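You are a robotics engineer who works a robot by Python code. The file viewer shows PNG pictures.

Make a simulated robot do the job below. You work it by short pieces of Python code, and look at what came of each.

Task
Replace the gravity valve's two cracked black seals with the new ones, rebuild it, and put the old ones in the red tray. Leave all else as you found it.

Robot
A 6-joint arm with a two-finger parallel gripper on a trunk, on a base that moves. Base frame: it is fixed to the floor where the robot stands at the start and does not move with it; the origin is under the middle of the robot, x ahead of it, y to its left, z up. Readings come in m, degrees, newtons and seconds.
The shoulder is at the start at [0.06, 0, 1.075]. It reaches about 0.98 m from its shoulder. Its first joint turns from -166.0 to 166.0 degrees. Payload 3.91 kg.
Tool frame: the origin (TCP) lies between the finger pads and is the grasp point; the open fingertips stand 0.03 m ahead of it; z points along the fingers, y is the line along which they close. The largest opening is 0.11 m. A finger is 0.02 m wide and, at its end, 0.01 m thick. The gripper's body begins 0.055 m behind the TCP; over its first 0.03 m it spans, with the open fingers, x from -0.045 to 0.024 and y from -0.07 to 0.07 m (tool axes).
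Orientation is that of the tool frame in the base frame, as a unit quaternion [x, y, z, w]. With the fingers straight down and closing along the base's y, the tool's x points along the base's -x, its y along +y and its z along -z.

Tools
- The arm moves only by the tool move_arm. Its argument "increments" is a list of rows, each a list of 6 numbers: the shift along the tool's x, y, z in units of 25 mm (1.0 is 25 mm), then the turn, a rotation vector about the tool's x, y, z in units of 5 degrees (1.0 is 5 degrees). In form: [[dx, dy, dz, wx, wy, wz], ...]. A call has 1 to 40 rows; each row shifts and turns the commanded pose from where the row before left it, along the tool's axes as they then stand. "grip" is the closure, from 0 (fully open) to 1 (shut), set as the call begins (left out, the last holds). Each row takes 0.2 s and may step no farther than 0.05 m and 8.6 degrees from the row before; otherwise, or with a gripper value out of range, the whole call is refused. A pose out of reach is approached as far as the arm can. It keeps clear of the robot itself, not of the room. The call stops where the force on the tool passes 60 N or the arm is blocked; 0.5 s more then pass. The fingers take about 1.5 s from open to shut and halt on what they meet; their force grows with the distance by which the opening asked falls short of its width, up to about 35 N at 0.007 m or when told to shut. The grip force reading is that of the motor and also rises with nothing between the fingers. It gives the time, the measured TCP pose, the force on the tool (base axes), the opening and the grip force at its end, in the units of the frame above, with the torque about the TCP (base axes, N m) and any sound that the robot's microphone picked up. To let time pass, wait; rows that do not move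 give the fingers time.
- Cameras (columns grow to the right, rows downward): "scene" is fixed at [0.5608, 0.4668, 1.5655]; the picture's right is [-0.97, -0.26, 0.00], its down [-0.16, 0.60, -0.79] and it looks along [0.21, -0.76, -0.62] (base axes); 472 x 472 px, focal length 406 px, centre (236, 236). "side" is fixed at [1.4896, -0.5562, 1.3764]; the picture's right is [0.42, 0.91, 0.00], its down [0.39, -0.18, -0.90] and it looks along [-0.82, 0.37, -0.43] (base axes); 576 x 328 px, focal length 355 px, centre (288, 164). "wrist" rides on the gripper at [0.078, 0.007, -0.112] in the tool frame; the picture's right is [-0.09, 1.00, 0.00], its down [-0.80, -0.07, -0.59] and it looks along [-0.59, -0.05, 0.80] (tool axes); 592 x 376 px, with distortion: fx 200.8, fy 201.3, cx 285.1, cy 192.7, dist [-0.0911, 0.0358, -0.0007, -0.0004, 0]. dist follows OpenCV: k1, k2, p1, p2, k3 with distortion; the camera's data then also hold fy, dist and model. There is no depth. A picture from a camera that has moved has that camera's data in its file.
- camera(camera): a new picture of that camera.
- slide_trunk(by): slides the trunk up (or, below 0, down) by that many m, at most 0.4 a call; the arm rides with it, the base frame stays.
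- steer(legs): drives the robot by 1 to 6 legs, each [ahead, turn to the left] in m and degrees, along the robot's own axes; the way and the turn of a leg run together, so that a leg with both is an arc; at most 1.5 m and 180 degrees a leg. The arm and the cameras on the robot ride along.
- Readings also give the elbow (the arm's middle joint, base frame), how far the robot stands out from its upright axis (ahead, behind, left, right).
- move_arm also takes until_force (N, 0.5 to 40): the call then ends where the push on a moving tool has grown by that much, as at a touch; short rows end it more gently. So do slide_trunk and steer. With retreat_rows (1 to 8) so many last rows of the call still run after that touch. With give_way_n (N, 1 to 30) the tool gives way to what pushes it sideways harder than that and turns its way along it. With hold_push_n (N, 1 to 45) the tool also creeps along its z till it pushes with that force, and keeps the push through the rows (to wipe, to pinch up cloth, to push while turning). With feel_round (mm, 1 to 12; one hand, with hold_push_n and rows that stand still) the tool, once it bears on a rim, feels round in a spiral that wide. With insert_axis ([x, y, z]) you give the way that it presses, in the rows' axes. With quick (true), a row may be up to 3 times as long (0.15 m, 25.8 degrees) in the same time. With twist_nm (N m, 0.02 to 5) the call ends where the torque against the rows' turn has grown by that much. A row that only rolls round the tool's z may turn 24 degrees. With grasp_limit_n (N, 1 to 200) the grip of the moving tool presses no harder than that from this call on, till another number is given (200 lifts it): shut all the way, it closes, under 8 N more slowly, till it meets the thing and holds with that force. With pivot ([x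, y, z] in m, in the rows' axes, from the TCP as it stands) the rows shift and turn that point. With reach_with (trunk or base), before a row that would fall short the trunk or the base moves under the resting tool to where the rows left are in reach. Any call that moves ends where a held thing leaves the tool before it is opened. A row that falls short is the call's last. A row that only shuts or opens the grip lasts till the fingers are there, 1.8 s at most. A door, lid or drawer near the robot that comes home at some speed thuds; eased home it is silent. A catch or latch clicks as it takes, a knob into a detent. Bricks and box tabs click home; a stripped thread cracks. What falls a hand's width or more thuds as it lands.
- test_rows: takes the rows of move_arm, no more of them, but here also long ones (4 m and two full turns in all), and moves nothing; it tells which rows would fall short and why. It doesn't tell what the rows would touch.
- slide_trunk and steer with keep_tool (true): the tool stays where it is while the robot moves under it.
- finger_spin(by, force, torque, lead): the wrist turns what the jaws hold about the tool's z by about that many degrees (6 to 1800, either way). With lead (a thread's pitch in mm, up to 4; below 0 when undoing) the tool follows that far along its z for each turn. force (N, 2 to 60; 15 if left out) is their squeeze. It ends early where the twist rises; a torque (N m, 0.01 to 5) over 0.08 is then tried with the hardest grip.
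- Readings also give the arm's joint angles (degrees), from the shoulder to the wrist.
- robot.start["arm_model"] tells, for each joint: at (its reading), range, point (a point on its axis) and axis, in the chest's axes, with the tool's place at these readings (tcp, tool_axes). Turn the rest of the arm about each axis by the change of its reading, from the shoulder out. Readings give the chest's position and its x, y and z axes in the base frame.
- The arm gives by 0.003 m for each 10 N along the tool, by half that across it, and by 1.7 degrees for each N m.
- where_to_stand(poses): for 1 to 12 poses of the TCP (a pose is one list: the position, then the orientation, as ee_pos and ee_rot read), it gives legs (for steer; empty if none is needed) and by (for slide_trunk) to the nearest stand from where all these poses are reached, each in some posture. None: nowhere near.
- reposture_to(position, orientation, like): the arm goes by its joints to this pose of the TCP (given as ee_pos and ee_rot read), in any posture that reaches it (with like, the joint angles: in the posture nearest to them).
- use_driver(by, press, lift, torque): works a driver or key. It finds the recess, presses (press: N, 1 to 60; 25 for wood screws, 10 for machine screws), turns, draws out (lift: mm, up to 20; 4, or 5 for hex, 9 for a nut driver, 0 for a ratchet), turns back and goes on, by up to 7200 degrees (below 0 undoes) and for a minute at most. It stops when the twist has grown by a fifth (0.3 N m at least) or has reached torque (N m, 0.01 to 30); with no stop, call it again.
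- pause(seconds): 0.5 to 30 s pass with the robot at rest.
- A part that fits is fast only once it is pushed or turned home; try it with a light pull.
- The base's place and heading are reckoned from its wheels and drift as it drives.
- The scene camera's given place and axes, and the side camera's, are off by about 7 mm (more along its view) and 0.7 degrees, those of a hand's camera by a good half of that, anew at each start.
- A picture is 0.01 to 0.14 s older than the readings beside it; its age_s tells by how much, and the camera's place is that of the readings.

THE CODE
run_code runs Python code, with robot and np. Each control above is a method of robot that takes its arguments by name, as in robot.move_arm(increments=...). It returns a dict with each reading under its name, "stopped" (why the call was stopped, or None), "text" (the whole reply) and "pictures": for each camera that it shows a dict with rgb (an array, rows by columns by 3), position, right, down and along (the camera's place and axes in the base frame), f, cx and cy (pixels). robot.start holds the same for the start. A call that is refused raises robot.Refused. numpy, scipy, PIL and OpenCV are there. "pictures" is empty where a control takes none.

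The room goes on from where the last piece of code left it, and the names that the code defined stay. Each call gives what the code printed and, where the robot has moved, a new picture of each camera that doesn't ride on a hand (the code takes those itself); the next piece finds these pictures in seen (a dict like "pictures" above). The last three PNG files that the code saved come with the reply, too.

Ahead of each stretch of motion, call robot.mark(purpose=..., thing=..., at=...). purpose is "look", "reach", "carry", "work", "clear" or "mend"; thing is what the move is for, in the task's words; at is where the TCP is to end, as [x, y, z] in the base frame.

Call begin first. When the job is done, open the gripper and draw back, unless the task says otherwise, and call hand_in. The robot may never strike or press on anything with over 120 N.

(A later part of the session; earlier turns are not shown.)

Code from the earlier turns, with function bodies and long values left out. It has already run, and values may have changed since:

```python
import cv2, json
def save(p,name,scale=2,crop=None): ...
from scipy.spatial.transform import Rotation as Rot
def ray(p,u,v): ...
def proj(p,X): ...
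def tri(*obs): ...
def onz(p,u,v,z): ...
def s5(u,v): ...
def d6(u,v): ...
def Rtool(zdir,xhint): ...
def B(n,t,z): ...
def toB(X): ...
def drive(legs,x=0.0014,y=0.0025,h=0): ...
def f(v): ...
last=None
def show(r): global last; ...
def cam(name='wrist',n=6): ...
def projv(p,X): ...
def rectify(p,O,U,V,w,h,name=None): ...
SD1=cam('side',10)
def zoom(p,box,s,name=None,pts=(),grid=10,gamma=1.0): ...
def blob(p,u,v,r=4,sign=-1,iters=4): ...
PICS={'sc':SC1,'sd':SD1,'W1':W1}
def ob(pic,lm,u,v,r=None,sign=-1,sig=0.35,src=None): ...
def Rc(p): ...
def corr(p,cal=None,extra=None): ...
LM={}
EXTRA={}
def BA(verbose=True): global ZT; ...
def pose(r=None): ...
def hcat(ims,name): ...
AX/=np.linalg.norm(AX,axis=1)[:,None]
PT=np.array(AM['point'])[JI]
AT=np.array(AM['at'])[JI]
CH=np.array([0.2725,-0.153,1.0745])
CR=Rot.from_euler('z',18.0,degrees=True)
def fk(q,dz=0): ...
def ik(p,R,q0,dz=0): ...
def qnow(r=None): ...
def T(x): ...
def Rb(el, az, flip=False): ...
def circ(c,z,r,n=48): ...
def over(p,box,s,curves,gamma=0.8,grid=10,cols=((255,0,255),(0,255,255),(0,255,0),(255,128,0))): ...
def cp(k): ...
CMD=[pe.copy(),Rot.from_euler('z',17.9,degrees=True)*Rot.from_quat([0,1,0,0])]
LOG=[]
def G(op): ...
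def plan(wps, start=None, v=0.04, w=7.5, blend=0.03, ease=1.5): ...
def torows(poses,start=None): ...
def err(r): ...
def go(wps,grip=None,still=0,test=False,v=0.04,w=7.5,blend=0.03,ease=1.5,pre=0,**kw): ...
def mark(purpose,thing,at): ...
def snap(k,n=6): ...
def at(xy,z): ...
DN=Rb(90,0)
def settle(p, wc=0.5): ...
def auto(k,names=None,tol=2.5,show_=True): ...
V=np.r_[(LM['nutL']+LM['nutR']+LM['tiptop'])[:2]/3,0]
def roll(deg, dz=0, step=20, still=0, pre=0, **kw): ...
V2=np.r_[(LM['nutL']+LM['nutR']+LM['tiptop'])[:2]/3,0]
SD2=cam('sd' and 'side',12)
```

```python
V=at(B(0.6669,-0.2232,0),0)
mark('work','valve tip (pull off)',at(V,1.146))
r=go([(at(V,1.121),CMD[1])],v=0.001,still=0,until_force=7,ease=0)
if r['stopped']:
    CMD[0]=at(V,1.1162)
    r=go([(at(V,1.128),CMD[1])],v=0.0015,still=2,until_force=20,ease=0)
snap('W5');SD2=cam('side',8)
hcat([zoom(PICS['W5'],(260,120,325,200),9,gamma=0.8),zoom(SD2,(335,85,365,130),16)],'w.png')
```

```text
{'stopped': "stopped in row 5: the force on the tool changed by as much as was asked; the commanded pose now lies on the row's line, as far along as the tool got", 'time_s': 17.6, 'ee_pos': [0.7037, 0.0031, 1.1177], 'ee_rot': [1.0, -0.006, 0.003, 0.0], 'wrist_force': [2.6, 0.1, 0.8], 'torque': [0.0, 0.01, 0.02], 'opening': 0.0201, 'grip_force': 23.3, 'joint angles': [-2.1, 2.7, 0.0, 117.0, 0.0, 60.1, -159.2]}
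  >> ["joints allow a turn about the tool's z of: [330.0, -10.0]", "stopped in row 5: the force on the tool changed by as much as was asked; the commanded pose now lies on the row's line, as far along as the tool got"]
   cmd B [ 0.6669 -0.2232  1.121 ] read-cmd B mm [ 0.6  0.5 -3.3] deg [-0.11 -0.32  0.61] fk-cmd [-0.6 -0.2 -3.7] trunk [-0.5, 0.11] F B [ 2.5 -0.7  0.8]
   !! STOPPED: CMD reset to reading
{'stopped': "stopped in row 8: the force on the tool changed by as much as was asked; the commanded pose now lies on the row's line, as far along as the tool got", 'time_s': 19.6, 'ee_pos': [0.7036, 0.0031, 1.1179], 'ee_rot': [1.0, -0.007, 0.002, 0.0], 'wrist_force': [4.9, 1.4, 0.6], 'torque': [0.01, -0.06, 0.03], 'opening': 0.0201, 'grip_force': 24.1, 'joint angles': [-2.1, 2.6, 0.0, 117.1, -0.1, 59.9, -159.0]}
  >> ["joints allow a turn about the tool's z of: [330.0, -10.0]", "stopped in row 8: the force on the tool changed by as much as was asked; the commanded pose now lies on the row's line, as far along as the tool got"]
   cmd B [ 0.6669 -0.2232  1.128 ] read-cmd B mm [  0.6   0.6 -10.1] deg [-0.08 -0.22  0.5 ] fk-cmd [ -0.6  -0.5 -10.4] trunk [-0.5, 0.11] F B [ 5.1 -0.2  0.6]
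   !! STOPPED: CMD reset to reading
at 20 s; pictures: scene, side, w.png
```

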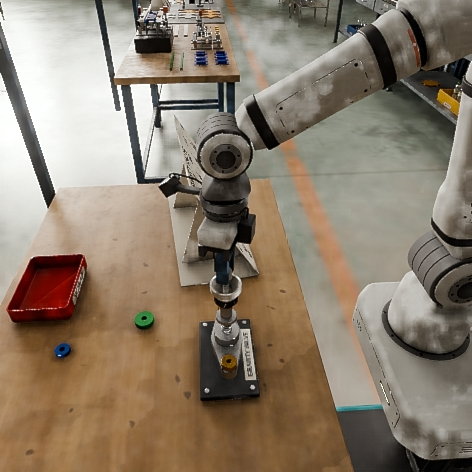

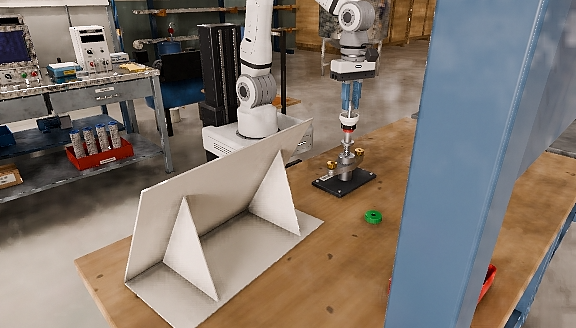

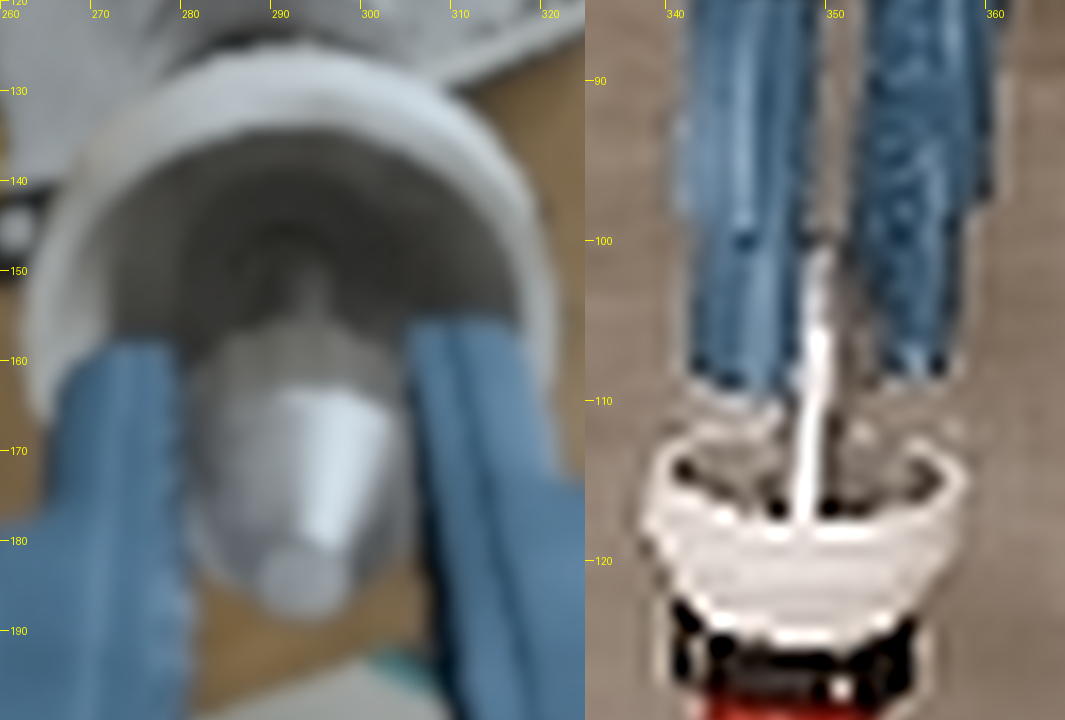

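```python
CMD[0]=B(0.6665,-0.2231,1.1168)
def meanF(r):
    for l in r['text'].split('\n'):
        if l.startswith('mean force'): return np.array(json.loads(l.split(':')[1]))
    return np.array(r['wrist_force'])
def rollrows(deg,dw,step=22):
    # rows for a roll about the tool's z with a small shift dw (base axes)
    n=int(np.ceil(abs(deg)/step))+1;wt=np.ones(n);wt[0]=wt[-1]=0.5;wt/=wt.sum();R=CMD[1];rows=[]
    for a in wt:
        rows.append([float(x) for x in R.inv().apply(np.array(dw)*a)/0.025]+[0,0,float(deg*a/5)]);R=R*Rot.from_euler('z',deg*a,degrees=True)
    return rows,R
mark('work','valve tip (unscrew)',at(V,1.119))
go([],grip=G(0.030),still=1)
go([(at(V,1.1168),CMD[1])])
roll(320,0,step=23)
go([],grip=1.0,still=1,grasp_limit_n=25)
r=roll(-320,-0.0021,step=23,still=4);print(toB(meanF(r)))
```

```text
{'stopped': None, 'time_s': 21.0, 'ee_pos': [0.7037, 0.0031, 1.1176], 'ee_rot': [1.0, -0.004, 0.003, 0.001], 'wrist_force': [-0.1, -0.1, 0.4], 'torque': [-0.02, 0.03, -0.01], 'opening': 0.0298, 'grip_force': 0.0, 'joint angles': [-2.1, 2.7, 0.0, 117.0, -0.1, 60.0, -159.2]}
  >> ['mean force: [0.34, -0.24, 0.93]', "joints allow a turn about the tool's z of: [330.0, -10.0]"]
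   cmd B [ 0.6665 -0.2231  1.1168] read-cmd B mm [1.  0.4 0.8] deg [-0.22 -0.29  0.84] fk-cmd [ 0.2 -0.6  0.4] trunk [-0.5, 0.11] F B [-0.1 -0.1  0.4]
{'stopped': None, 'time_s': 21.6, 'ee_pos': [0.7033, 0.0031, 1.1181], 'ee_rot': [1.0, -0.011, -0.001, 0.001], 'wrist_force': [-0.5, -0.1, 0.6], 'torque': [-0.01, 0.05, -0.01], 'opening': 0.0298, 'grip_force': 0.2, 'joint angles': [-2.1, 2.8, 0.0, 116.8, -0.1, 60.6, -158.7]}
  >> ["joints allow a turn about the tool's z of: [330.0, -10.0]"]
   cmd B [ 0.6669 -0.2232  1.1168] read-cmd B mm [0.3 0.6 1.3] deg [-0.07  0.15  0.04] fk-cmd [-1.  -0.5  0.9] trunk [-0.5, 0.11] F B [-0.5  0.1  0.6]
{'stopped': None, 'time_s': 25.1, 'ee_pos': [0.7027, 0.0015, 1.1174], 'ee_rot': [0.944, 0.331, 0.0, -0.001], 'wrist_force': [0.3, -0.6, -0.5], 'torque': [-0.01, 0.01, -0.03], 'opening': 0.0298, 'grip_force': 0.0, 'joint angles': [-2.0, 2.8, 0.0, 116.9, 0.2, 60.5, 161.2]}
  >> ["joints allow a turn about the tool's z of: [10.0, -330.0]"]
   cmd B [ 0.6669 -0.2232  1.1168] read-cmd B mm [-0.8 -0.7  0.6] deg [ 0.11  0.   -0.06] fk-cmd [-1.3 -0.3  0.3] trunk [-0.5, 0.11] F B [ 0.1 -0.7 -0.5]
{'stopped': None, 'time_s': 26.4, 'ee_pos': [0.7023, 0.0029, 1.1178], 'ee_rot': [0.944, 0.33, -0.001, -0.001], 'wrist_force': [0.3, 0.4, 0.6], 'torque': [0.0, 0.04, 0.04], 'opening': 0.0203, 'grip_force': 20.9, 'joint angles': [-2.0, 2.8, 0.0, 116.8, 0.2, 60.6, 161.3]}
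  >> ['mean force: [0.01, -0.22, 0.36]', "joints allow a turn about the tool's z of: [10.0, -330.0]"]
   cmd B [ 0.6669 -0.2232  1.1168] read-cmd B mm [-0.7  0.8  1. ] deg [ 0.11  0.12 -0.16] fk-cmd [-1.  -0.3  0.9] trunk [-0.5, 0.11] F B [0.4 0.3 0.6]
{'stopped': None, 'time_s': 30.3, 'ee_pos': [0.7026, 0.0024, 1.1187], 'ee_rot': [1.0, -0.01, 0.0, -0.001], 'wrist_force': [-1.7, -0.5, -2.7], 'torque': [-0.02, 0.0, 0.04], 'opening': 0.0201, 'grip_force': 20.5, 'joint angles': [-2.1, 2.6, 0.0, 116.8, 0.1, 60.6, -158.9]}
  >> ['mean force: [-0.46, -0.23, -2.06]', "joints allow a turn about the tool's z of: [330.0, -10.0]"]
   cmd B [ 0.6669 -0.2232  1.1189] read-cmd B mm [-0.6  0.2 -0.2] deg [ 0.11 -0.04  0.15] fk-cmd [-1.2  0.1  0.2] trunk [-0.5, 0.11] F B [-1.8  0.1 -2.7]
[-0.5095 -0.0704 -2.06  ]
at 30 s; pictures: scene, side
```

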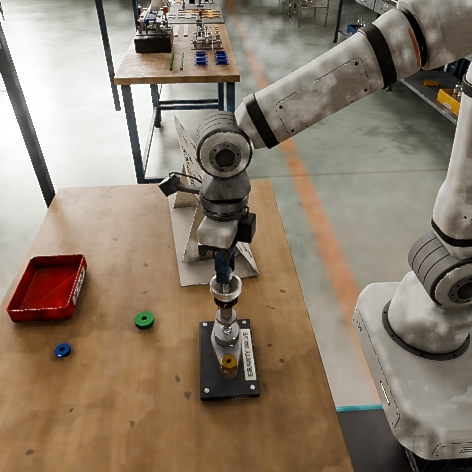

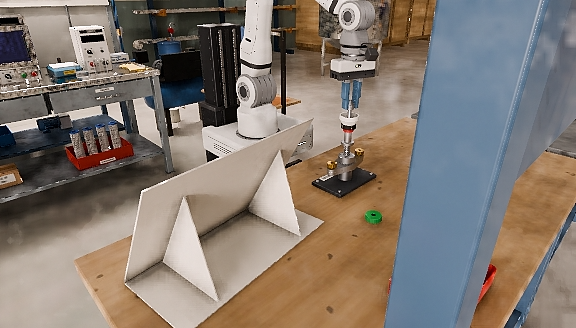

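```python
tipturn=480
for i in range(2):
    go([],grip=G(0.030),still=1)
    roll(320,0.0010,step=23)
    go([],grip=1.0,still=1)
    r=roll(-320,-0.0024,step=23,still=4);tipturn+=320;F=toB(meanF(r));print('turned',tipturn,F)
    if r['stopped'] or F[2]>-1.2: break
snap('W5');SD2=cam('side',8)
hcat([zoom(PICS['W5'],(260,120,325,200),9,gamma=0.8),zoom(SD2,(335,85,365,130),16)],'w.png')
```

```text
{'stopped': None, 'time_s': 31.2, 'ee_pos': [0.7008, 0.0021, 1.1191], 'ee_rot': [1.0, -0.01, 0.0, -0.001], 'wrist_force': [0.5, 0.4, 0.4], 'torque': [-0.01, -0.01, 0.01], 'opening': 0.0303, 'grip_force': 0.2, 'joint angles': [-2.1, 2.5, 0.0, 116.8, 0.1, 60.6, -158.9]}
  >> ['mean force: [-0.33, -0.25, -1.11]', "joints allow a turn about the tool's z of: [330.0, -10.0]"]
   cmd B [ 0.6669 -0.2232  1.1189] read-cmd B mm [-2.4  0.5  0.2] deg [ 0.11 -0.04  0.15] fk-cmd [-1.3  0.1  1. ] trunk [-0.5, 0.11] F B [0.6 0.2 0.4]
{'stopped': None, 'time_s': 34.6, 'ee_pos': [0.7014, 0.0018, 1.1181], 'ee_rot': [0.943, 0.332, -0.001, 0.002], 'wrist_force': [0.2, -0.1, -0.2], 'torque': [0.04, 0.01, 0.02], 'opening': 0.0303, 'grip_force': 0.2, 'joint angles': [-2.2, 2.7, 0.0, 116.8, -0.2, 60.6, 161.6]}
  >> ["joints allow a turn about the tool's z of: [10.0, -330.0]"]
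   cmd B [ 0.6669 -0.2232  1.1179] read-cmd B mm [-1.9  0.   0.2] deg [-0.23  0.11  0.09] fk-cmd [-1.1 -0.1  0.5] trunk [-0.5, 0.11] F B [ 0.2 -0.2 -0.2]
{'stopped': None, 'time_s': 36.5, 'ee_pos': [0.7018, 0.0015, 1.1179], 'ee_rot': [0.943, 0.332, -0.001, 0.001], 'wrist_force': [-0.6, -0.4, 0.6], 'torque': [0.02, 0.02, 0.02], 'opening': 0.0203, 'grip_force': 20.7, 'joint angles': [-2.1, 2.8, 0.0, 116.8, -0.2, 60.6, 161.5]}
  >> ['mean force: [-0.03, -0.45, 0.06]', "joints allow a turn about the tool's z of: [10.0, -330.0]"]
   cmd B [ 0.6669 -0.2232  1.1179] read-cmd B mm [-1.7 -0.4 -0. ] deg [-0.12  0.11  0.09] fk-cmd [-1.  -0.8 -0.2] trunk [-0.5, 0.11] F B [-0.7 -0.2  0.6]
{'stopped': None, 'time_s': 40.4, 'ee_pos': [0.7022, 0.0018, 1.1195], 'ee_rot': [1.0, -0.008, -0.001, -0.001], 'wrist_force': [0.7, 1.1, -5.8], 'torque': [-0.05, -0.08, -0.01], 'opening': 0.0202, 'grip_force': 18.4, 'joint angles': [-2.0, 2.6, 0.0, 116.7, 0.1, 60.8, -159.0]}
  >> ['mean force: [1.31, 1.01, -5.44]', "joints allow a turn about the tool's z of: [330.0, -10.0]"]
   cmd B [ 0.6669 -0.2232  1.1203] read-cmd B mm [-1.2 -0.2 -0.8] deg [0.15 0.07 0.38] fk-cmd [-1.3 -0.6 -0.6] trunk [-0.5, 0.11] F B [ 1.   0.8 -5.8]
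turned 800 [ 1.5647  0.5367 -5.44  ]
{'stopped': None, 'time_s': 42.0, 'ee_pos': [0.7022, 0.0022, 1.1201], 'ee_rot': [1.0, -0.008, -0.001, -0.001], 'wrist_force': [-0.1, 0.1, -0.2], 'torque': [-0.01, 0.0, -0.01], 'opening': 0.0301, 'grip_force': 0.1, 'joint angles': [-2.0, 2.6, 0.0, 116.7, 0.1, 60.8, -159.0]}
  >> ['mean force: [0.59, 0.24, -0.49]', "joints allow a turn about the tool's z of: [330.0, -10.0]"]
   cmd B [ 0.6669 -0.2232  1.1203] read-cmd B mm [-1.1  0.1 -0.2] deg [0.15 0.07 0.38] fk-cmd [-1.3 -0.6 -0.6] trunk [-0.5, 0.11] F B [-0.1  0.1 -0.2]
{'stopped': None, 'time_s': 45.7, 'ee_pos': [0.702, 0.0022, 1.1196], 'ee_rot': [0.943, 0.334, -0.002, -0.001], 'wrist_force': [0.6, 0.1, -0.1], 'torque': [-0.03, -0.02, 0.0], 'opening': 0.0301, 'grip_force': 0.1, 'joint angles': [-1.9, 2.7, 0.0, 116.5, 0.2, 61.1, 160.9]}
  >> ["joints allow a turn about the tool's z of: [10.0, -330.0]"]
   cmd B [ 0.6669 -0.2232  1.1193] read-cmd B mm [-1.3  0.2  0.3] deg [0.11 0.23 0.31] fk-cmd [-1.  -1.   0.9] trunk [-0.5, 0.11] F B [ 0.6 -0.1 -0.1]
{'stopped': None, 'time_s': 47.2, 'ee_pos': [0.7018, 0.0023, 1.1194], 'ee_rot': [0.942, 0.334, 0.0, -0.001], 'wrist_force': [0.5, -0.3, 0.7], 'torque': [-0.04, 0.04, 0.07], 'opening': 0.0205, 'grip_force': 20.7, 'joint angles': [-2.0, 2.5, 0.0, 116.7, 0.1, 60.6, 161.0]}
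  >> ['mean force: [-0.15, 0.31, 0.4]', "joints allow a turn about the tool's z of: [10.0, -330.0]"]
   cmd B [ 0.6669 -0.2232  1.1193] read-cmd B mm [-1.4  0.4  0.1] deg [0.11 0.   0.35] fk-cmd [-0.6 -0.6  1.1] trunk [-0.5, 0.11] F B [ 0.4 -0.4  0.7]
{'stopped': None, 'time_s': 51.1, 'ee_pos': [0.7019, 0.0024, 1.1217], 'ee_rot': [1.0, -0.011, -0.001, 0.001], 'wrist_force': [-0.6, -1.6, -3.3], 'torque': [0.01, -0.02, 0.03], 'opening': 0.0205, 'grip_force': 20.1, 'joint angles': [-2.1, 2.6, 0.0, 116.5, -0.1, 61.1, -158.6]}
  >> ['mean force: [-0.41, -0.14, -2.59]', "joints allow a turn about the tool's z of: [330.0, -10.0]"]
   cmd B [ 0.6669 -0.2232  1.1217] read-cmd B mm [-1.3  0.4 -0. ] deg [-0.07  0.15  0.04] fk-cmd [-1.1 -0.5 -0.8] trunk [-0.5, 0.11] F B [-1.1 -1.3 -3.3]
turned 1120 [-0.4332 -0.0012 -2.59  ]
at 51 s; pictures: scene, side, w.png
```

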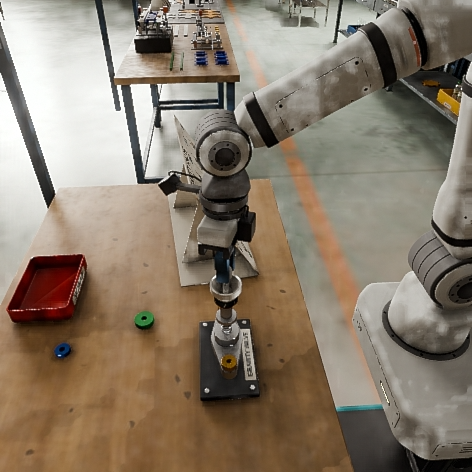

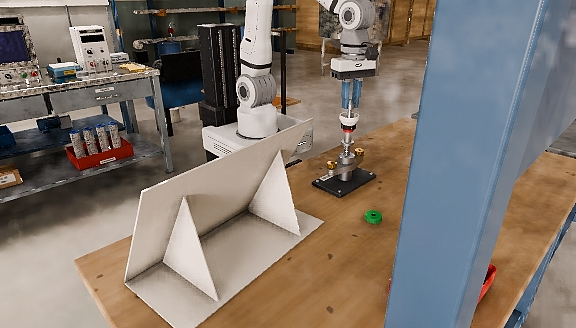

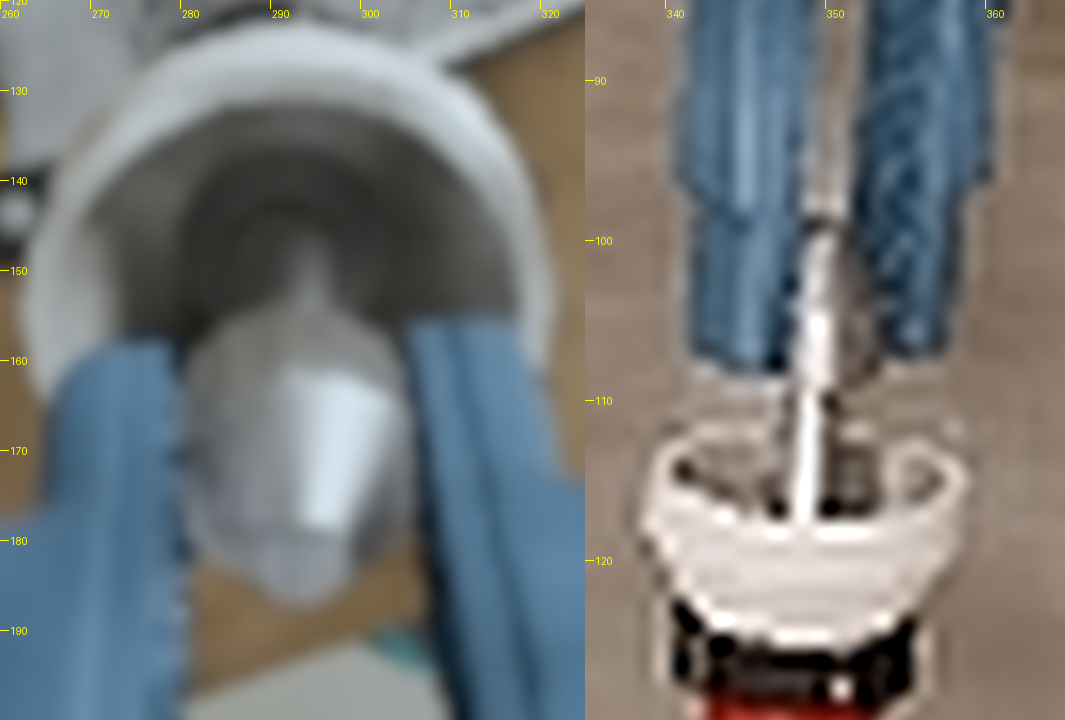

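```python
z0=CMD[0][2]
r=go([(at(V,z0+0.006),CMD[1])],v=0.0015,still=0,until_force=5,ease=0)
if r['stopped']: CMD[0]=at(V,z0-0.001)
snap('W5');SD2=cam('side',8)
hcat([zoom(PICS['W5'],(260,120,325,200),9,gamma=0.8),zoom(SD2,(335,85,365,130),16)],'w.png')
```

```text
{'stopped': "stopped in row 3: the force on the tool changed by as much as was asked; the commanded pose now lies on the row's line, as far along as the tool got", 'time_s': 52.2, 'ee_pos': [0.7019, 0.0024, 1.1217], 'ee_rot': [1.0, -0.011, -0.001, 0.001], 'wrist_force': [-0.4, -0.6, 0.3], 'torque': [0.0, 0.08, 0.03], 'opening': 0.0205, 'grip_force': 20.0, 'joint angles': [-2.1, 2.6, 0.0, 116.5, 0.0, 61.1, -158.6]}
  >> ["joints allow a turn about the tool's z of: [330.0, -10.0]", "stopped in row 3: the force on the tool changed by as much as was asked; the commanded pose now lies on the row's line, as far along as the tool got"]
   cmd B [ 0.6669 -0.2232  1.1277] read-cmd B mm [-1.3  0.4 -6. ] deg [-0.07  0.15  0.04] fk-cmd [-1.1 -0.2 -6.6] trunk [-0.5, 0.11] F B [-0.6 -0.4  0.3]
   !! STOPPED: CMD reset to reading
at 52 s; pictures: scene, side, w.png
```

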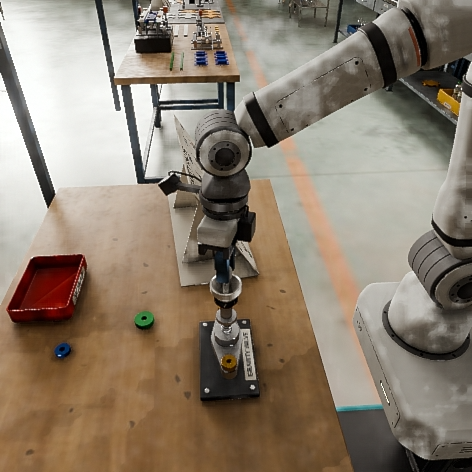

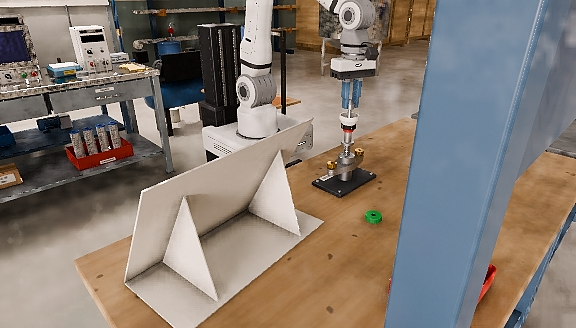

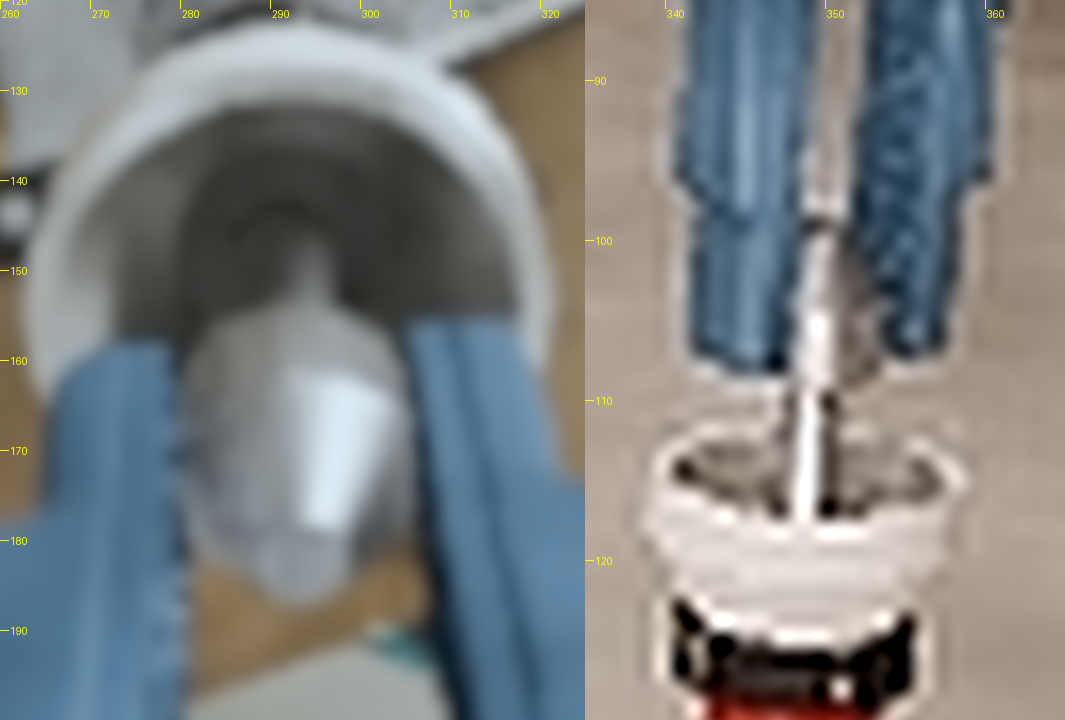

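```python
VERB=True
_show,_err=show,err
def show(r):
    global last
    if VERB or r['stopped']: return _show(r)
    last=r;snd=[l for l in r['text'].split('\n') if 'sound' in l.lower() or 'heard' in l.lower() or 'click' in l.lower() or 'thud' in l.lower()]
    if snd: print('  SOUND',snd)
    return r
def err(r):
    if VERB or r['stopped']: _err(r)
    else: LOG.append((CMD[0].copy(),(pose(r)[0]-CMD[0])*1000,np.degrees((pose(r)[1]*CMD[1].inv()).as_rotvec())))
VERB=False
for i in range(4):
    go([],grip=G(0.030),still=1)
    roll(320,0.0003 if i==0 else 0.0014,step=23)
    go([],grip=1.0,still=1)
    r=roll(-320,-0.0024,step=23,still=4);tipturn+=320;F=toB(meanF(r));print('turned',tipturn,F,r['ee_pos'],CMD[0],r['opening'])
    if r['stopped'] or F[2]>-1.2: break
VERB=True
snap('W5');SD2=cam('side',8)
hcat([zoom(PICS['W5'],(260,120,325,200),9,gamma=0.8),zoom(SD2,(335,85,365,130),16)],'w.png')
```

```text
turned 1440 [ 2.3039 -0.3048 -3.58  ] [0.7033, 0.0013, 1.1215] [0.7033 0.0024 1.1228] 0.0202
turned 1760 [ 0.1832 -0.0514 -0.63  ] [0.702, 0.0017, 1.1251] [0.7033 0.0024 1.1238] 0.0201
at 72 s; pictures: scene, side, w.png
```

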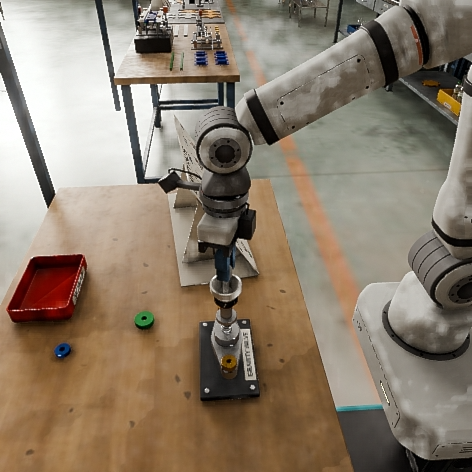

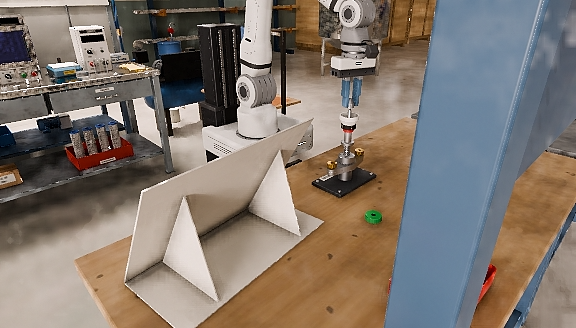

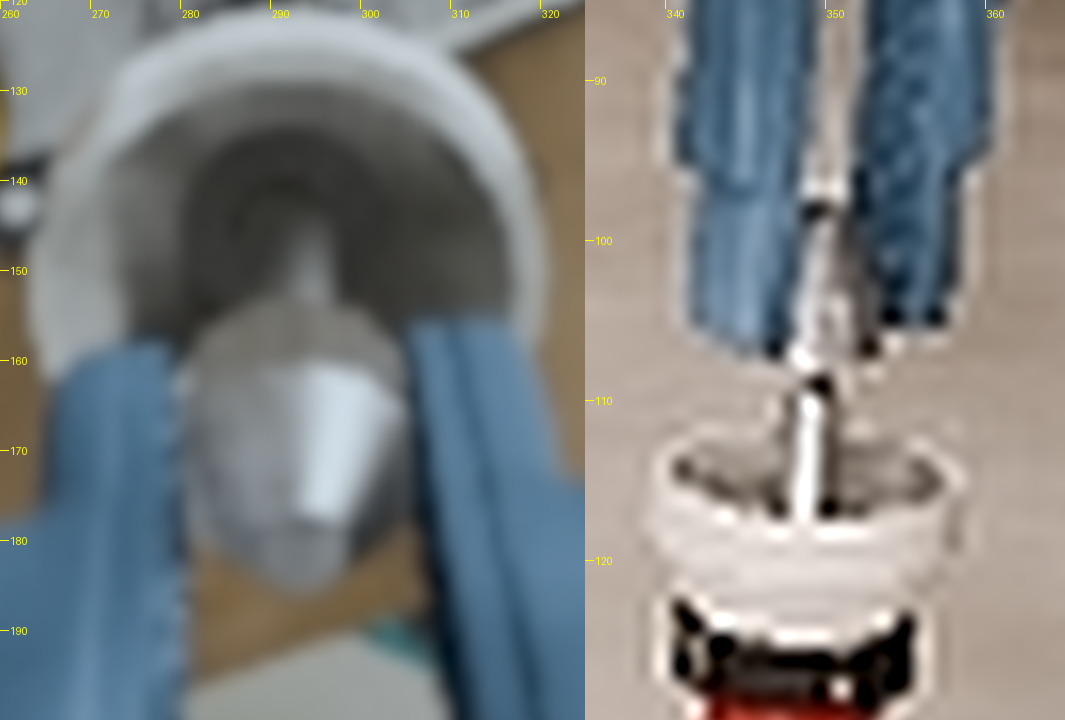

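```python
REC={'tip_free':(CMD[0].copy(),CMD[1])};PICS['tipfree']=PICS['W5']
mark('carry','valve tip (to the bench)',at(V,1.15))
r=go([(at(V,1.150),CMD[1])],v=0.006,until_force=5)
snap('W6');settle(PICS['W6']);SD2=cam('side',10);SC2=cam('scene',10)
hcat([zoom(PICS['W6'],(260,110,325,200),8,gamma=0.8),zoom(SD2,(335,80,365,125),16),zoom(SC2,(205,240,245,300),12)],'w.png')
```

```text
{'stopped': None, 'time_s': 73.2, 'ee_pos': [0.7024, 0.001, 1.1516], 'ee_rot': [1.0, -0.011, -0.001, 0.0], 'wrist_force': [0.1, -0.4, -1.0], 'torque': [0.0, -0.02, 0.01], 'opening': 0.0201, 'grip_force': 19.9, 'joint angles': [-2.1, 0.9, 0.0, 113.3, 0.0, 65.9, -158.7]}
  >> ["joints allow a turn about the tool's z of: [330.0, -10.0]"]
   cmd B [ 0.6669 -0.2232  1.15  ] read-cmd B mm [-1.3 -1.1  1.6] deg [0.04 0.11 0.04] fk-cmd [-1.3 -0.2  2.1] trunk [-0.5, 0.11] F B [-0.  -0.4 -1. ]
   cam-cmd mm [-1.4  0.8  1.3] [0.11 0.07 0.07]
at 73 s; pictures: scene, side, w.png
```

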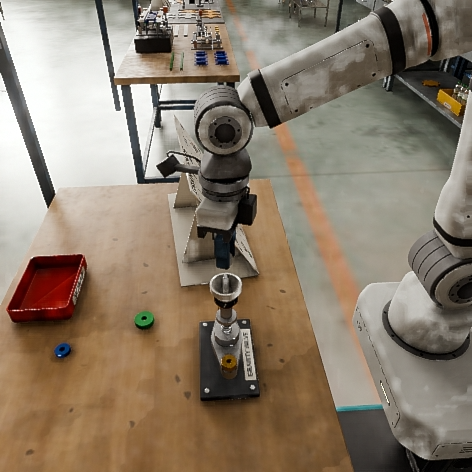

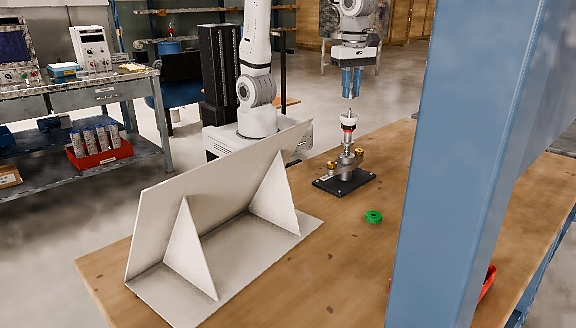

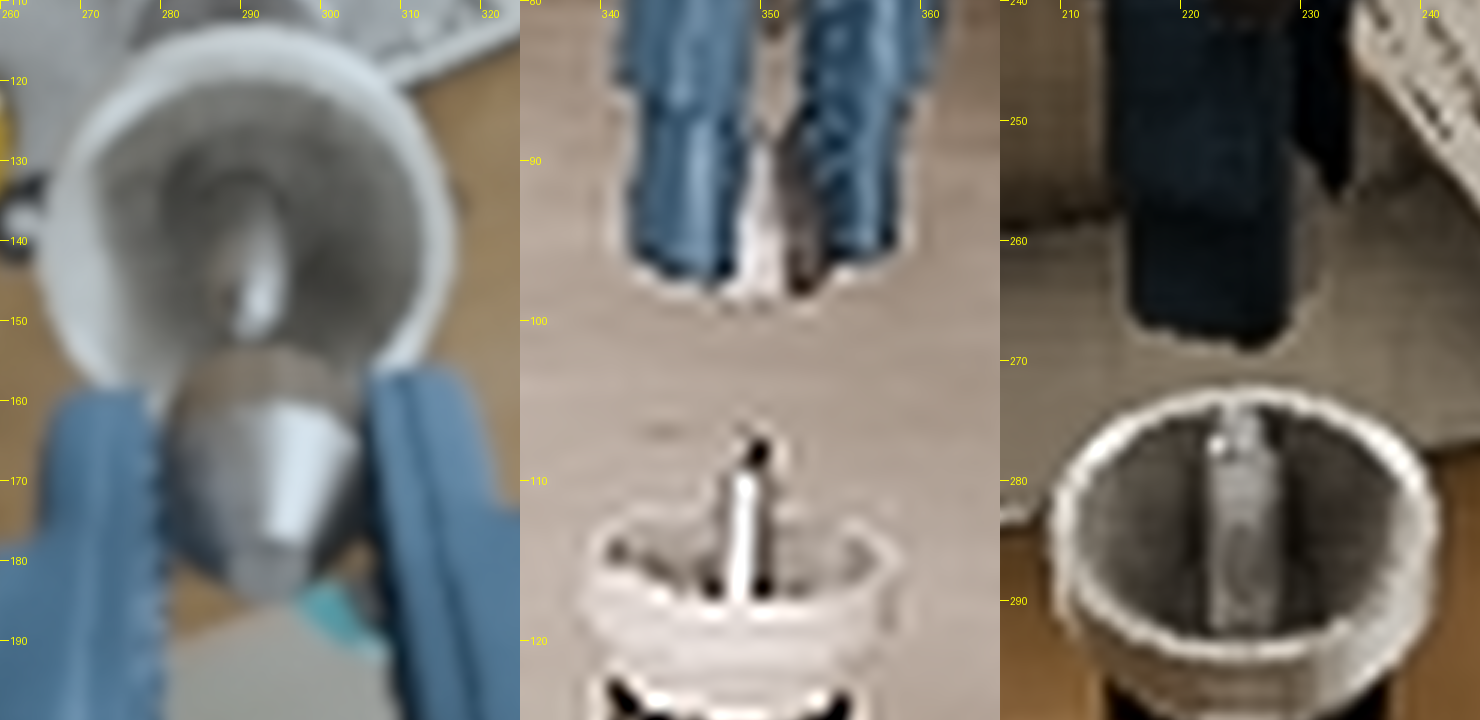

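```python
CMD[0]=B(0.6660,-0.2233,1.1513);REC['tip_free']=(B(0.6660,-0.2233,1.1251),CMD[1]);V=B(0.6663,-0.2233,0)
PICS['W6']['cmd']=(CMD[0].copy(),CMD[1]);settle(PICS['W6'])
def RD(roll): return DN*Rot.from_euler('z',roll,degrees=True)
P_tip=B(0.79,-0.07,0)
mark('carry','valve tip (to the bench)',at(P_tip,0.891))
go([(B(0.79,-0.07,1.13),RD(-115)),(at(P_tip,0.93),RD(-70)),(at(P_tip,0.900),RD(-70),0.015)],blend=0.06)
def touch(depth,F=3,v=0.0015,**kw):
    # straight down till the push grows by F; the commanded height is then taken from the readings
    p0=CMD[0].copy();R=CMD[1]
    r=go([(p0-[0,0,depth],R)],v=v,until_force=F,ease=0,**kw)
    if r['stopped']:
        z=(r['ee_pos'][2]+fk(qnow(r),r['chest position'][2]-CH[2])[0][2])/2
        CMD[0]=at(p0,z);print('   touch at z',round(z,4))
    return r
r=touch(0.016)
snap('W7');settle(PICS['W7']);zoom(PICS['W7'],(200,100,380,220),6,'w.png',gamma=0.8)
```

```text
cam-cmd mm [-0.5  0.9 -0. ] [0.11 0.07 0.07]
{'stopped': None, 'time_s': 76.7, 'ee_pos': [0.7696, 0.1887, 0.9008], 'ee_rot': [-0.701, 0.713, 0.0, 0.0], 'wrist_force': [0.2, -1.0, -0.6], 'torque': [-0.02, 0.01, 0.0], 'opening': 0.0201, 'grip_force': 20.5, 'joint angles': [-18.2, 38.5, 0.0, 101.5, 0.1, 40.1, -52.8]}
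  >> ["joints allow a turn about the tool's z of: [220.0, -120.0]"]
   cmd B [ 0.79 -0.07  0.9 ] read-cmd B mm [-0.5  2.   0.8] deg [-0.    0.    0.33] fk-cmd [-1.3  1.1  0.4] trunk [-0.5, 0.11] F B [-0.1 -1.  -0.6]
{'stopped': "stopped in row 7: the force on the tool changed by as much as was asked; the commanded pose now lies on the row's line, as far along as the tool got", 'time_s': 78.6, 'ee_pos': [0.769, 0.1882, 0.894], 'ee_rot': [-0.701, 0.713, 0.0, 0.0], 'wrist_force': [-0.2, -0.1, 0.8], 'torque': [0.02, 0.0, 0.0], 'opening': 0.0201, 'grip_force': 20.3, 'joint angles': [-18.2, 39.1, 0.0, 101.6, 0.1, 39.4, -52.8]}
  >> ["joints allow a turn about the tool's z of: [220.0, -120.0]", "stopped in row 7: the force on the tool changed by as much as was asked; the commanded pose now lies on the row's line, as far along as the tool got"]
   cmd B [ 0.79  -0.07   0.884] read-cmd B mm [-1.3  1.7 10. ] deg [-0.    0.    0.33] fk-cmd [-1.4  1.  10.1] trunk [-0.5, 0.11] F B [-0.2 -0.   0.8]
   !! STOPPED: CMD reset to reading
   touch at z 0.8941
   cam-cmd mm [-0.9  0.7 -0.6] [ 0.05 -0.03  0.21]
at 79 s; pictures: scene, side, w.png
```

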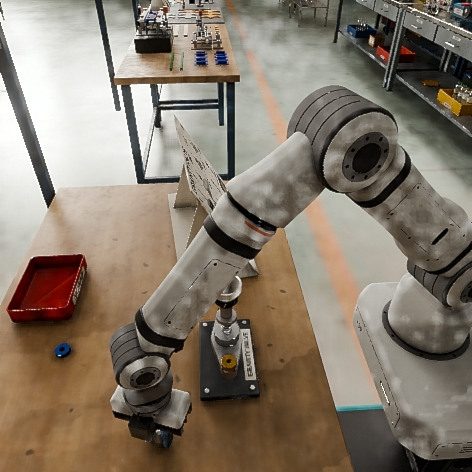

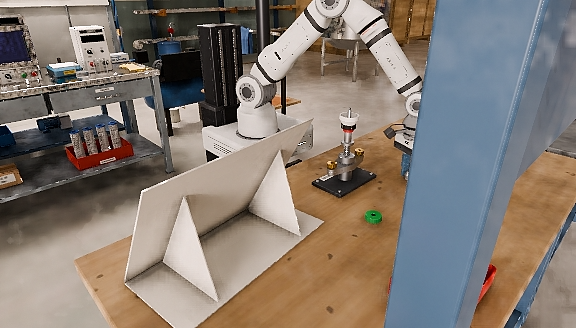

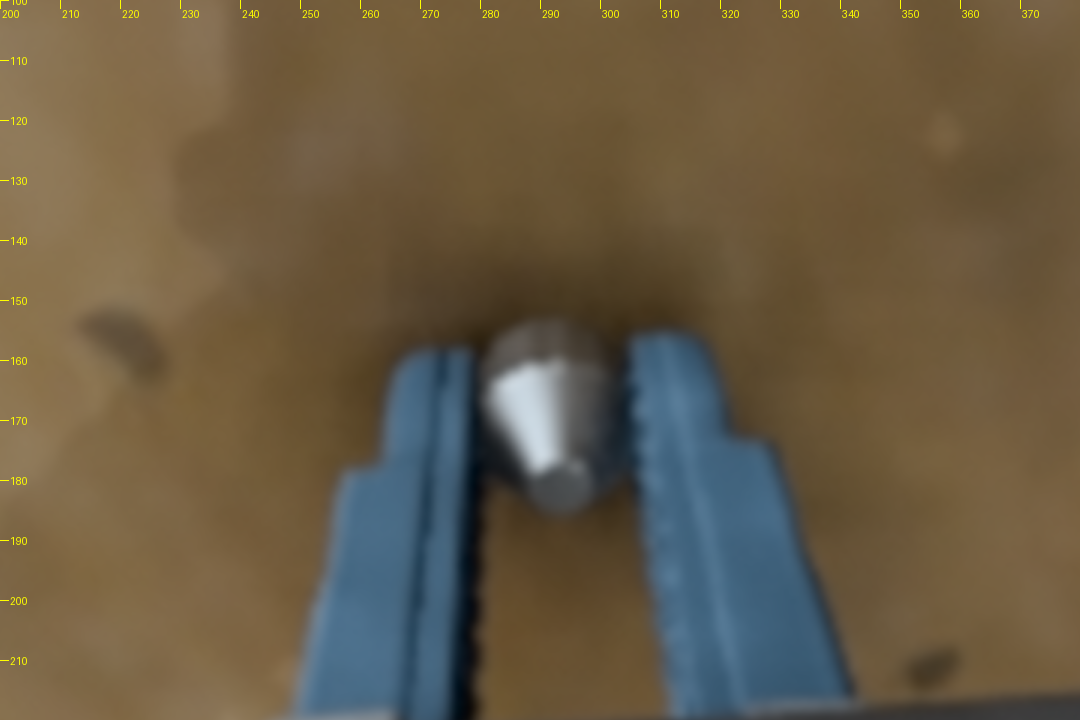

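```python
REC['tip_bench']=(CMD[0].copy(),CMD[1])
# clearance check of the arm and hand against the stem
def links(q,dz=0):
    pts=[PT[2],PT[3],PT[4],PT[5]];own=[2,3,4,5];out=[]
    for p,k in zip([PT[1]]+pts,[1]+own):
        for i in range(k-1,-1,-1):
            r=Rot.from_rotvec(AX[i]*np.radians(q[i]-AT[i]));p=PT[i]+r.apply(p-PT[i])
        out.append(CH+[0,0,dz]+CR.apply(p))
    return out
def boxd(P,lo,hi): return np.linalg.norm(np.maximum(0,np.maximum(np.array(lo)-P,P-np.array(hi))),axis=1).min()
def segd(P,a,b):
    s=np.clip((P-a)@(b-a)/((b-a)@(b-a)),0,1);return np.linalg.norm(P-a-s[:,None]*(b-a),axis=1).min()
def clear(poses,dz=0,q=None,top=1.089):
    q=qnow() if q is None else q;stem=np.array([at(V,z) for z in np.linspace(0.92,top,35)]);m={};qs=[];emax=0
    for p,R in poses:
        q,e=ik(p,R,q,dz);qs.append(q);emax=max(emax,e);L=links(q,dz);P=R.inv().apply(stem-p)
        d={'upper':segd(stem,L[0],L[1])-0.06,'fore':segd(stem,L[2],L[3])-0.055,'wrist':segd(P,np.array([0,0,-0.21]),np.array([0,0,-0.14]))-0.04,
           'body':boxd(P,[-0.024,-0.07,-0.12],[0.024,0.07,-0.055]),'box':boxd(P,[-0.045,-0.02,-0.125],[-0.024,0.02,-0.06]),'cam':boxd(P,[0.03,-0.03,-0.15],[0.105,0.04,-0.1])}
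        for k in d: m[k]=min(m.get(k,9),d[k]-0.005)
    qs=np.array(qs);print('  clear mm',{k:int(v*1000) for k,v in m.items()},'ikerr',emax,'qmin',qs.min(0),'qmax',qs.max(0),'dq',np.abs(np.diff(qs,axis=0)).max(0) if len(qs)>1 else '')
    return q
mark('clear','valve tip',at(P_tip,0.94))
go([],grip=G(0.036),still=1)
mark('reach','bell',at(V,1.078))
wp=[(at(P_tip,0.94),RD(-70),0.025),(B(0.77,-0.09,1.15),RD(-35)),(at(V,1.16),RD(0)),(at(V,1.135),RD(0),0.02)]
clear(plan(wp,blend=0.05))
go(wp,blend=0.05,grip=G(0.072))
snap('W8');settle(PICS['W8']);auto('W8')
cv=[circ(V,z,r) for z,r in [(1.089,0.003),(1.084,0.005),(1.066,0.0275),(1.057,0.0275)]]
over(cp('W8'),(230,100,350,190),9,cv).save('w.png')
```

```text
{'stopped': None, 'time_s': 79.1, 'ee_pos': [0.7692, 0.1883, 0.8936], 'ee_rot': [-0.701, 0.713, 0.0, 0.0], 'wrist_force': [0.5, 0.7, 0.1], 'torque': [0.03, -0.04, -0.02], 'opening': 0.0362, 'grip_force': 0.1, 'joint angles': [-18.2, 39.1, 0.0, 101.6, 0.1, 39.4, -52.8]}
  >> ['mean force: [-0.06, 0.28, 0.52]', "joints allow a turn about the tool's z of: [220.0, -120.0]"]
   cmd B [ 0.79   -0.07    0.8941] read-cmd B mm [-1.   1.7 -0.5] deg [-0.    0.    0.33] fk-cmd [-1.4  1.   0.1] trunk [-0.5, 0.11] F B [0.7 0.5 0.1]
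  clear mm {'upper': 224, 'fore': 117, 'wrist': 141, 'body': 96, 'box': 103, 'cam': 77} ikerr 0 qmin [-18.   1.  94.  -0.  40. -53.] qmax [ -2.  38. 115.  -0.  69.   1.] dq [3. 4. 5. 0. 5. 6.]
{'stopped': None, 'time_s': 82.6, 'ee_pos': [0.7015, 0.0028, 1.1352], 'ee_rot': [-0.164, 0.986, 0.001, 0.0], 'wrist_force': [-0.8, 0.0, -0.7], 'torque': [-0.01, 0.0, 0.0], 'opening': 0.0721, 'grip_force': 0.0, 'joint angles': [-2.1, 1.6, 0.0, 115.2, 0.1, 63.0, 1.2]}
  >> ["joints allow a turn about the tool's z of: [170.0, -170.0]"]
   cmd B [ 0.6663 -0.2233  1.135 ] read-cmd B mm [-0.9  1.   0.2] deg [ 0.11 -0.02  0.19] fk-cmd [-0.4  0.3  0.7] trunk [-0.5, 0.11] F B [-0.8  0.3 -0.7]
   cam-cmd mm [-0.4  0.6 -0.9] [-0.08 -0.17  0.16]
W8 [('k1', np.float64(-0.4), np.float64(-0.5), 41), ('k3', np.float64(0.0), np.float64(-0.4), 31), ('k4', np.float64(-0.1), np.float64(-0.4), 37), ('k7', np.float64(-0.3), np.float64(-0.5), 30), ('k9', np.float64(-0.3), np.float64(-0.0), 21), ('sBR', np.float64(-0.7), np.float64(0.3), 88), ('sFR', np.float64(-0.4), np.float64(-0.1), 96), ('sBL', np.float64(0.1), np.float64(-0.7), 74), ('sFL', np.float64(0.2), np.float64(-0.3), 98)]
at 83 s; pictures: scene, side, w.png
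```

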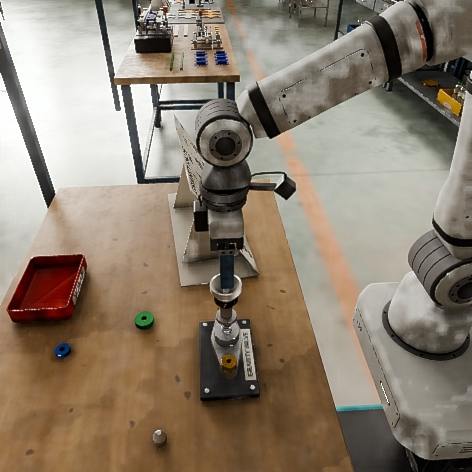

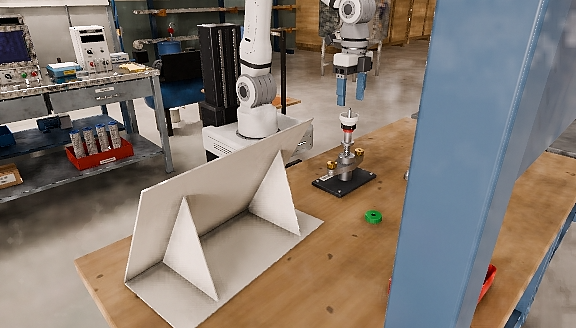

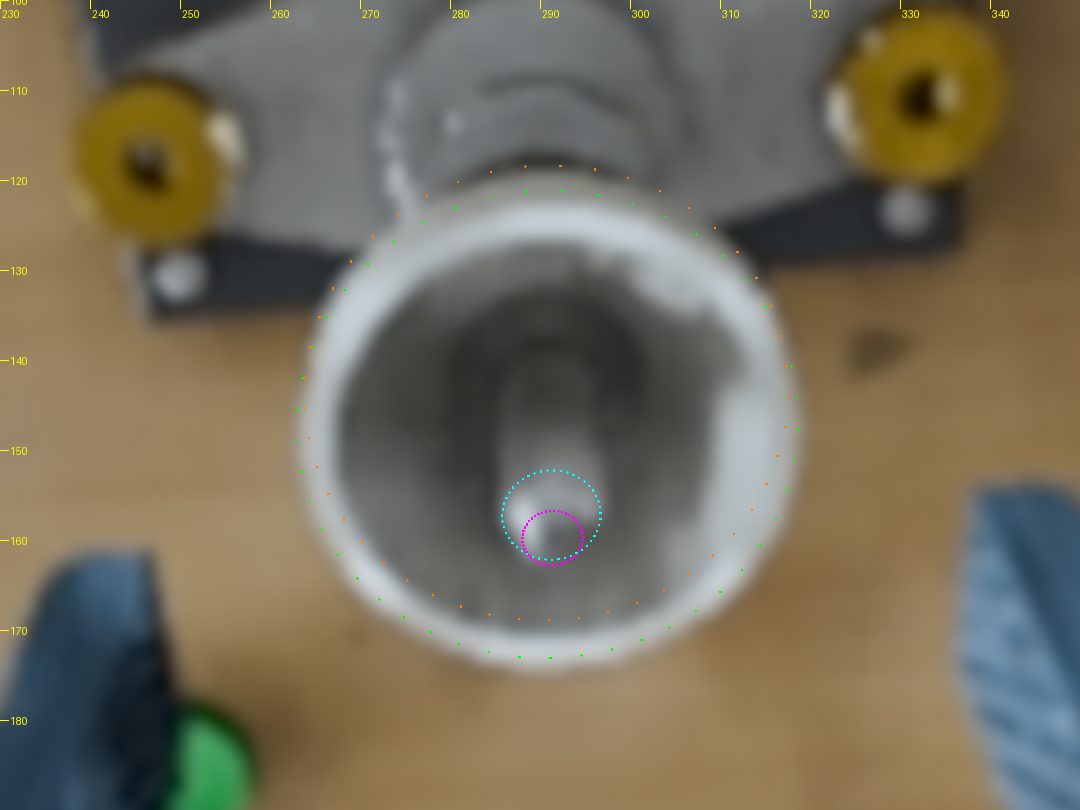

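```python
go([(at(V,1.079),RD(0))],v=0.02)
r=go([],grip=1.0,still=4,grasp_limit_n=14)
REC['bell_on']=(CMD[0].copy(),CMD[1]);snap('bell_on')
mark('carry','bell (off the stem)',at(V,1.14))
r=go([(at(V,1.14),RD(0))],v=0.006,until_force=8)
snap('bell_up');SD2=cam('side',10);SC2=cam('scene',10)
hcat([zoom(PICS['bell_up'],(240,100,345,210),6,gamma=0.8),zoom(SD2,(332,85,367,150),12),zoom(SC2,(203,245,248,325),10)],'w.png')
```

```text
{'stopped': None, 'time_s': 84.0, 'ee_pos': [0.7037, 0.0029, 1.0783], 'ee_rot': [-0.165, 0.986, -0.001, 0.0], 'wrist_force': [-0.7, 0.2, 0.1], 'torque': [-0.02, -0.03, 0.0], 'opening': 0.0721, 'grip_force': 0.0, 'joint angles': [-2.0, 5.3, 0.0, 120.4, 0.1, 54.2, 1.1]}
  >> ["joints allow a turn about the tool's z of: [170.0, -170.0]"]
   cmd B [ 0.6663 -0.2233  1.079 ] read-cmd B mm [ 1.2  0.4 -0.7] deg [-0.11  0.02  0.3 ] fk-cmd [ 0.1 -0.4  0.6] trunk [-0.5, 0.11] F B [-0.6  0.4  0.1]
{'stopped': None, 'time_s': 86.1, 'ee_pos': [0.7039, 0.0031, 1.0779], 'ee_rot': [-0.165, 0.986, -0.001, 0.0], 'wrist_force': [0.4, -0.7, 0.7], 'torque': [0.01, -0.03, -0.02], 'opening': 0.0534, 'grip_force': 12.2, 'joint angles': [-2.0, 5.3, 0.0, 120.4, 0.0, 54.1, 1.1]}
  >> ['mean force: [-0.24, 0.03, 0.21]', "joints allow a turn about the tool's z of: [170.0, -170.0]"]
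   cmd B [ 0.6663 -0.2233  1.079 ] read-cmd B mm [ 1.4  0.6 -1.1] deg [-0.11  0.02  0.3 ] fk-cmd [ 0.5 -0.7  0.5] trunk [-0.5, 0.11] F B [ 0.2 -0.8  0.7]
{'stopped': None, 'time_s': 89.2, 'ee_pos': [0.7028, 0.0035, 1.1402], 'ee_rot': [-0.165, 0.986, -0.001, 0.0], 'wrist_force': [0.4, 0.2, -1.2], 'torque': [-0.04, 0.01, -0.02], 'opening': 0.0534, 'grip_force': 11.8, 'joint angles': [-2.1, 1.4, 0.0, 114.7, 0.0, 63.8, 1.2]}
  >> ["joints allow a turn about the tool's z of: [170.0, -170.0]"]
   cmd B [ 0.6663 -0.2233  1.14  ] read-cmd B mm [0.5 1.3 0.2] deg [-0.11  0.02  0.3 ] fk-cmd [-0.5 -0.   0. ] trunk [-0.5, 0.11] F B [ 0.4  0.1 -1.2]
at 89 s; pictures: scene, side, w.png
```

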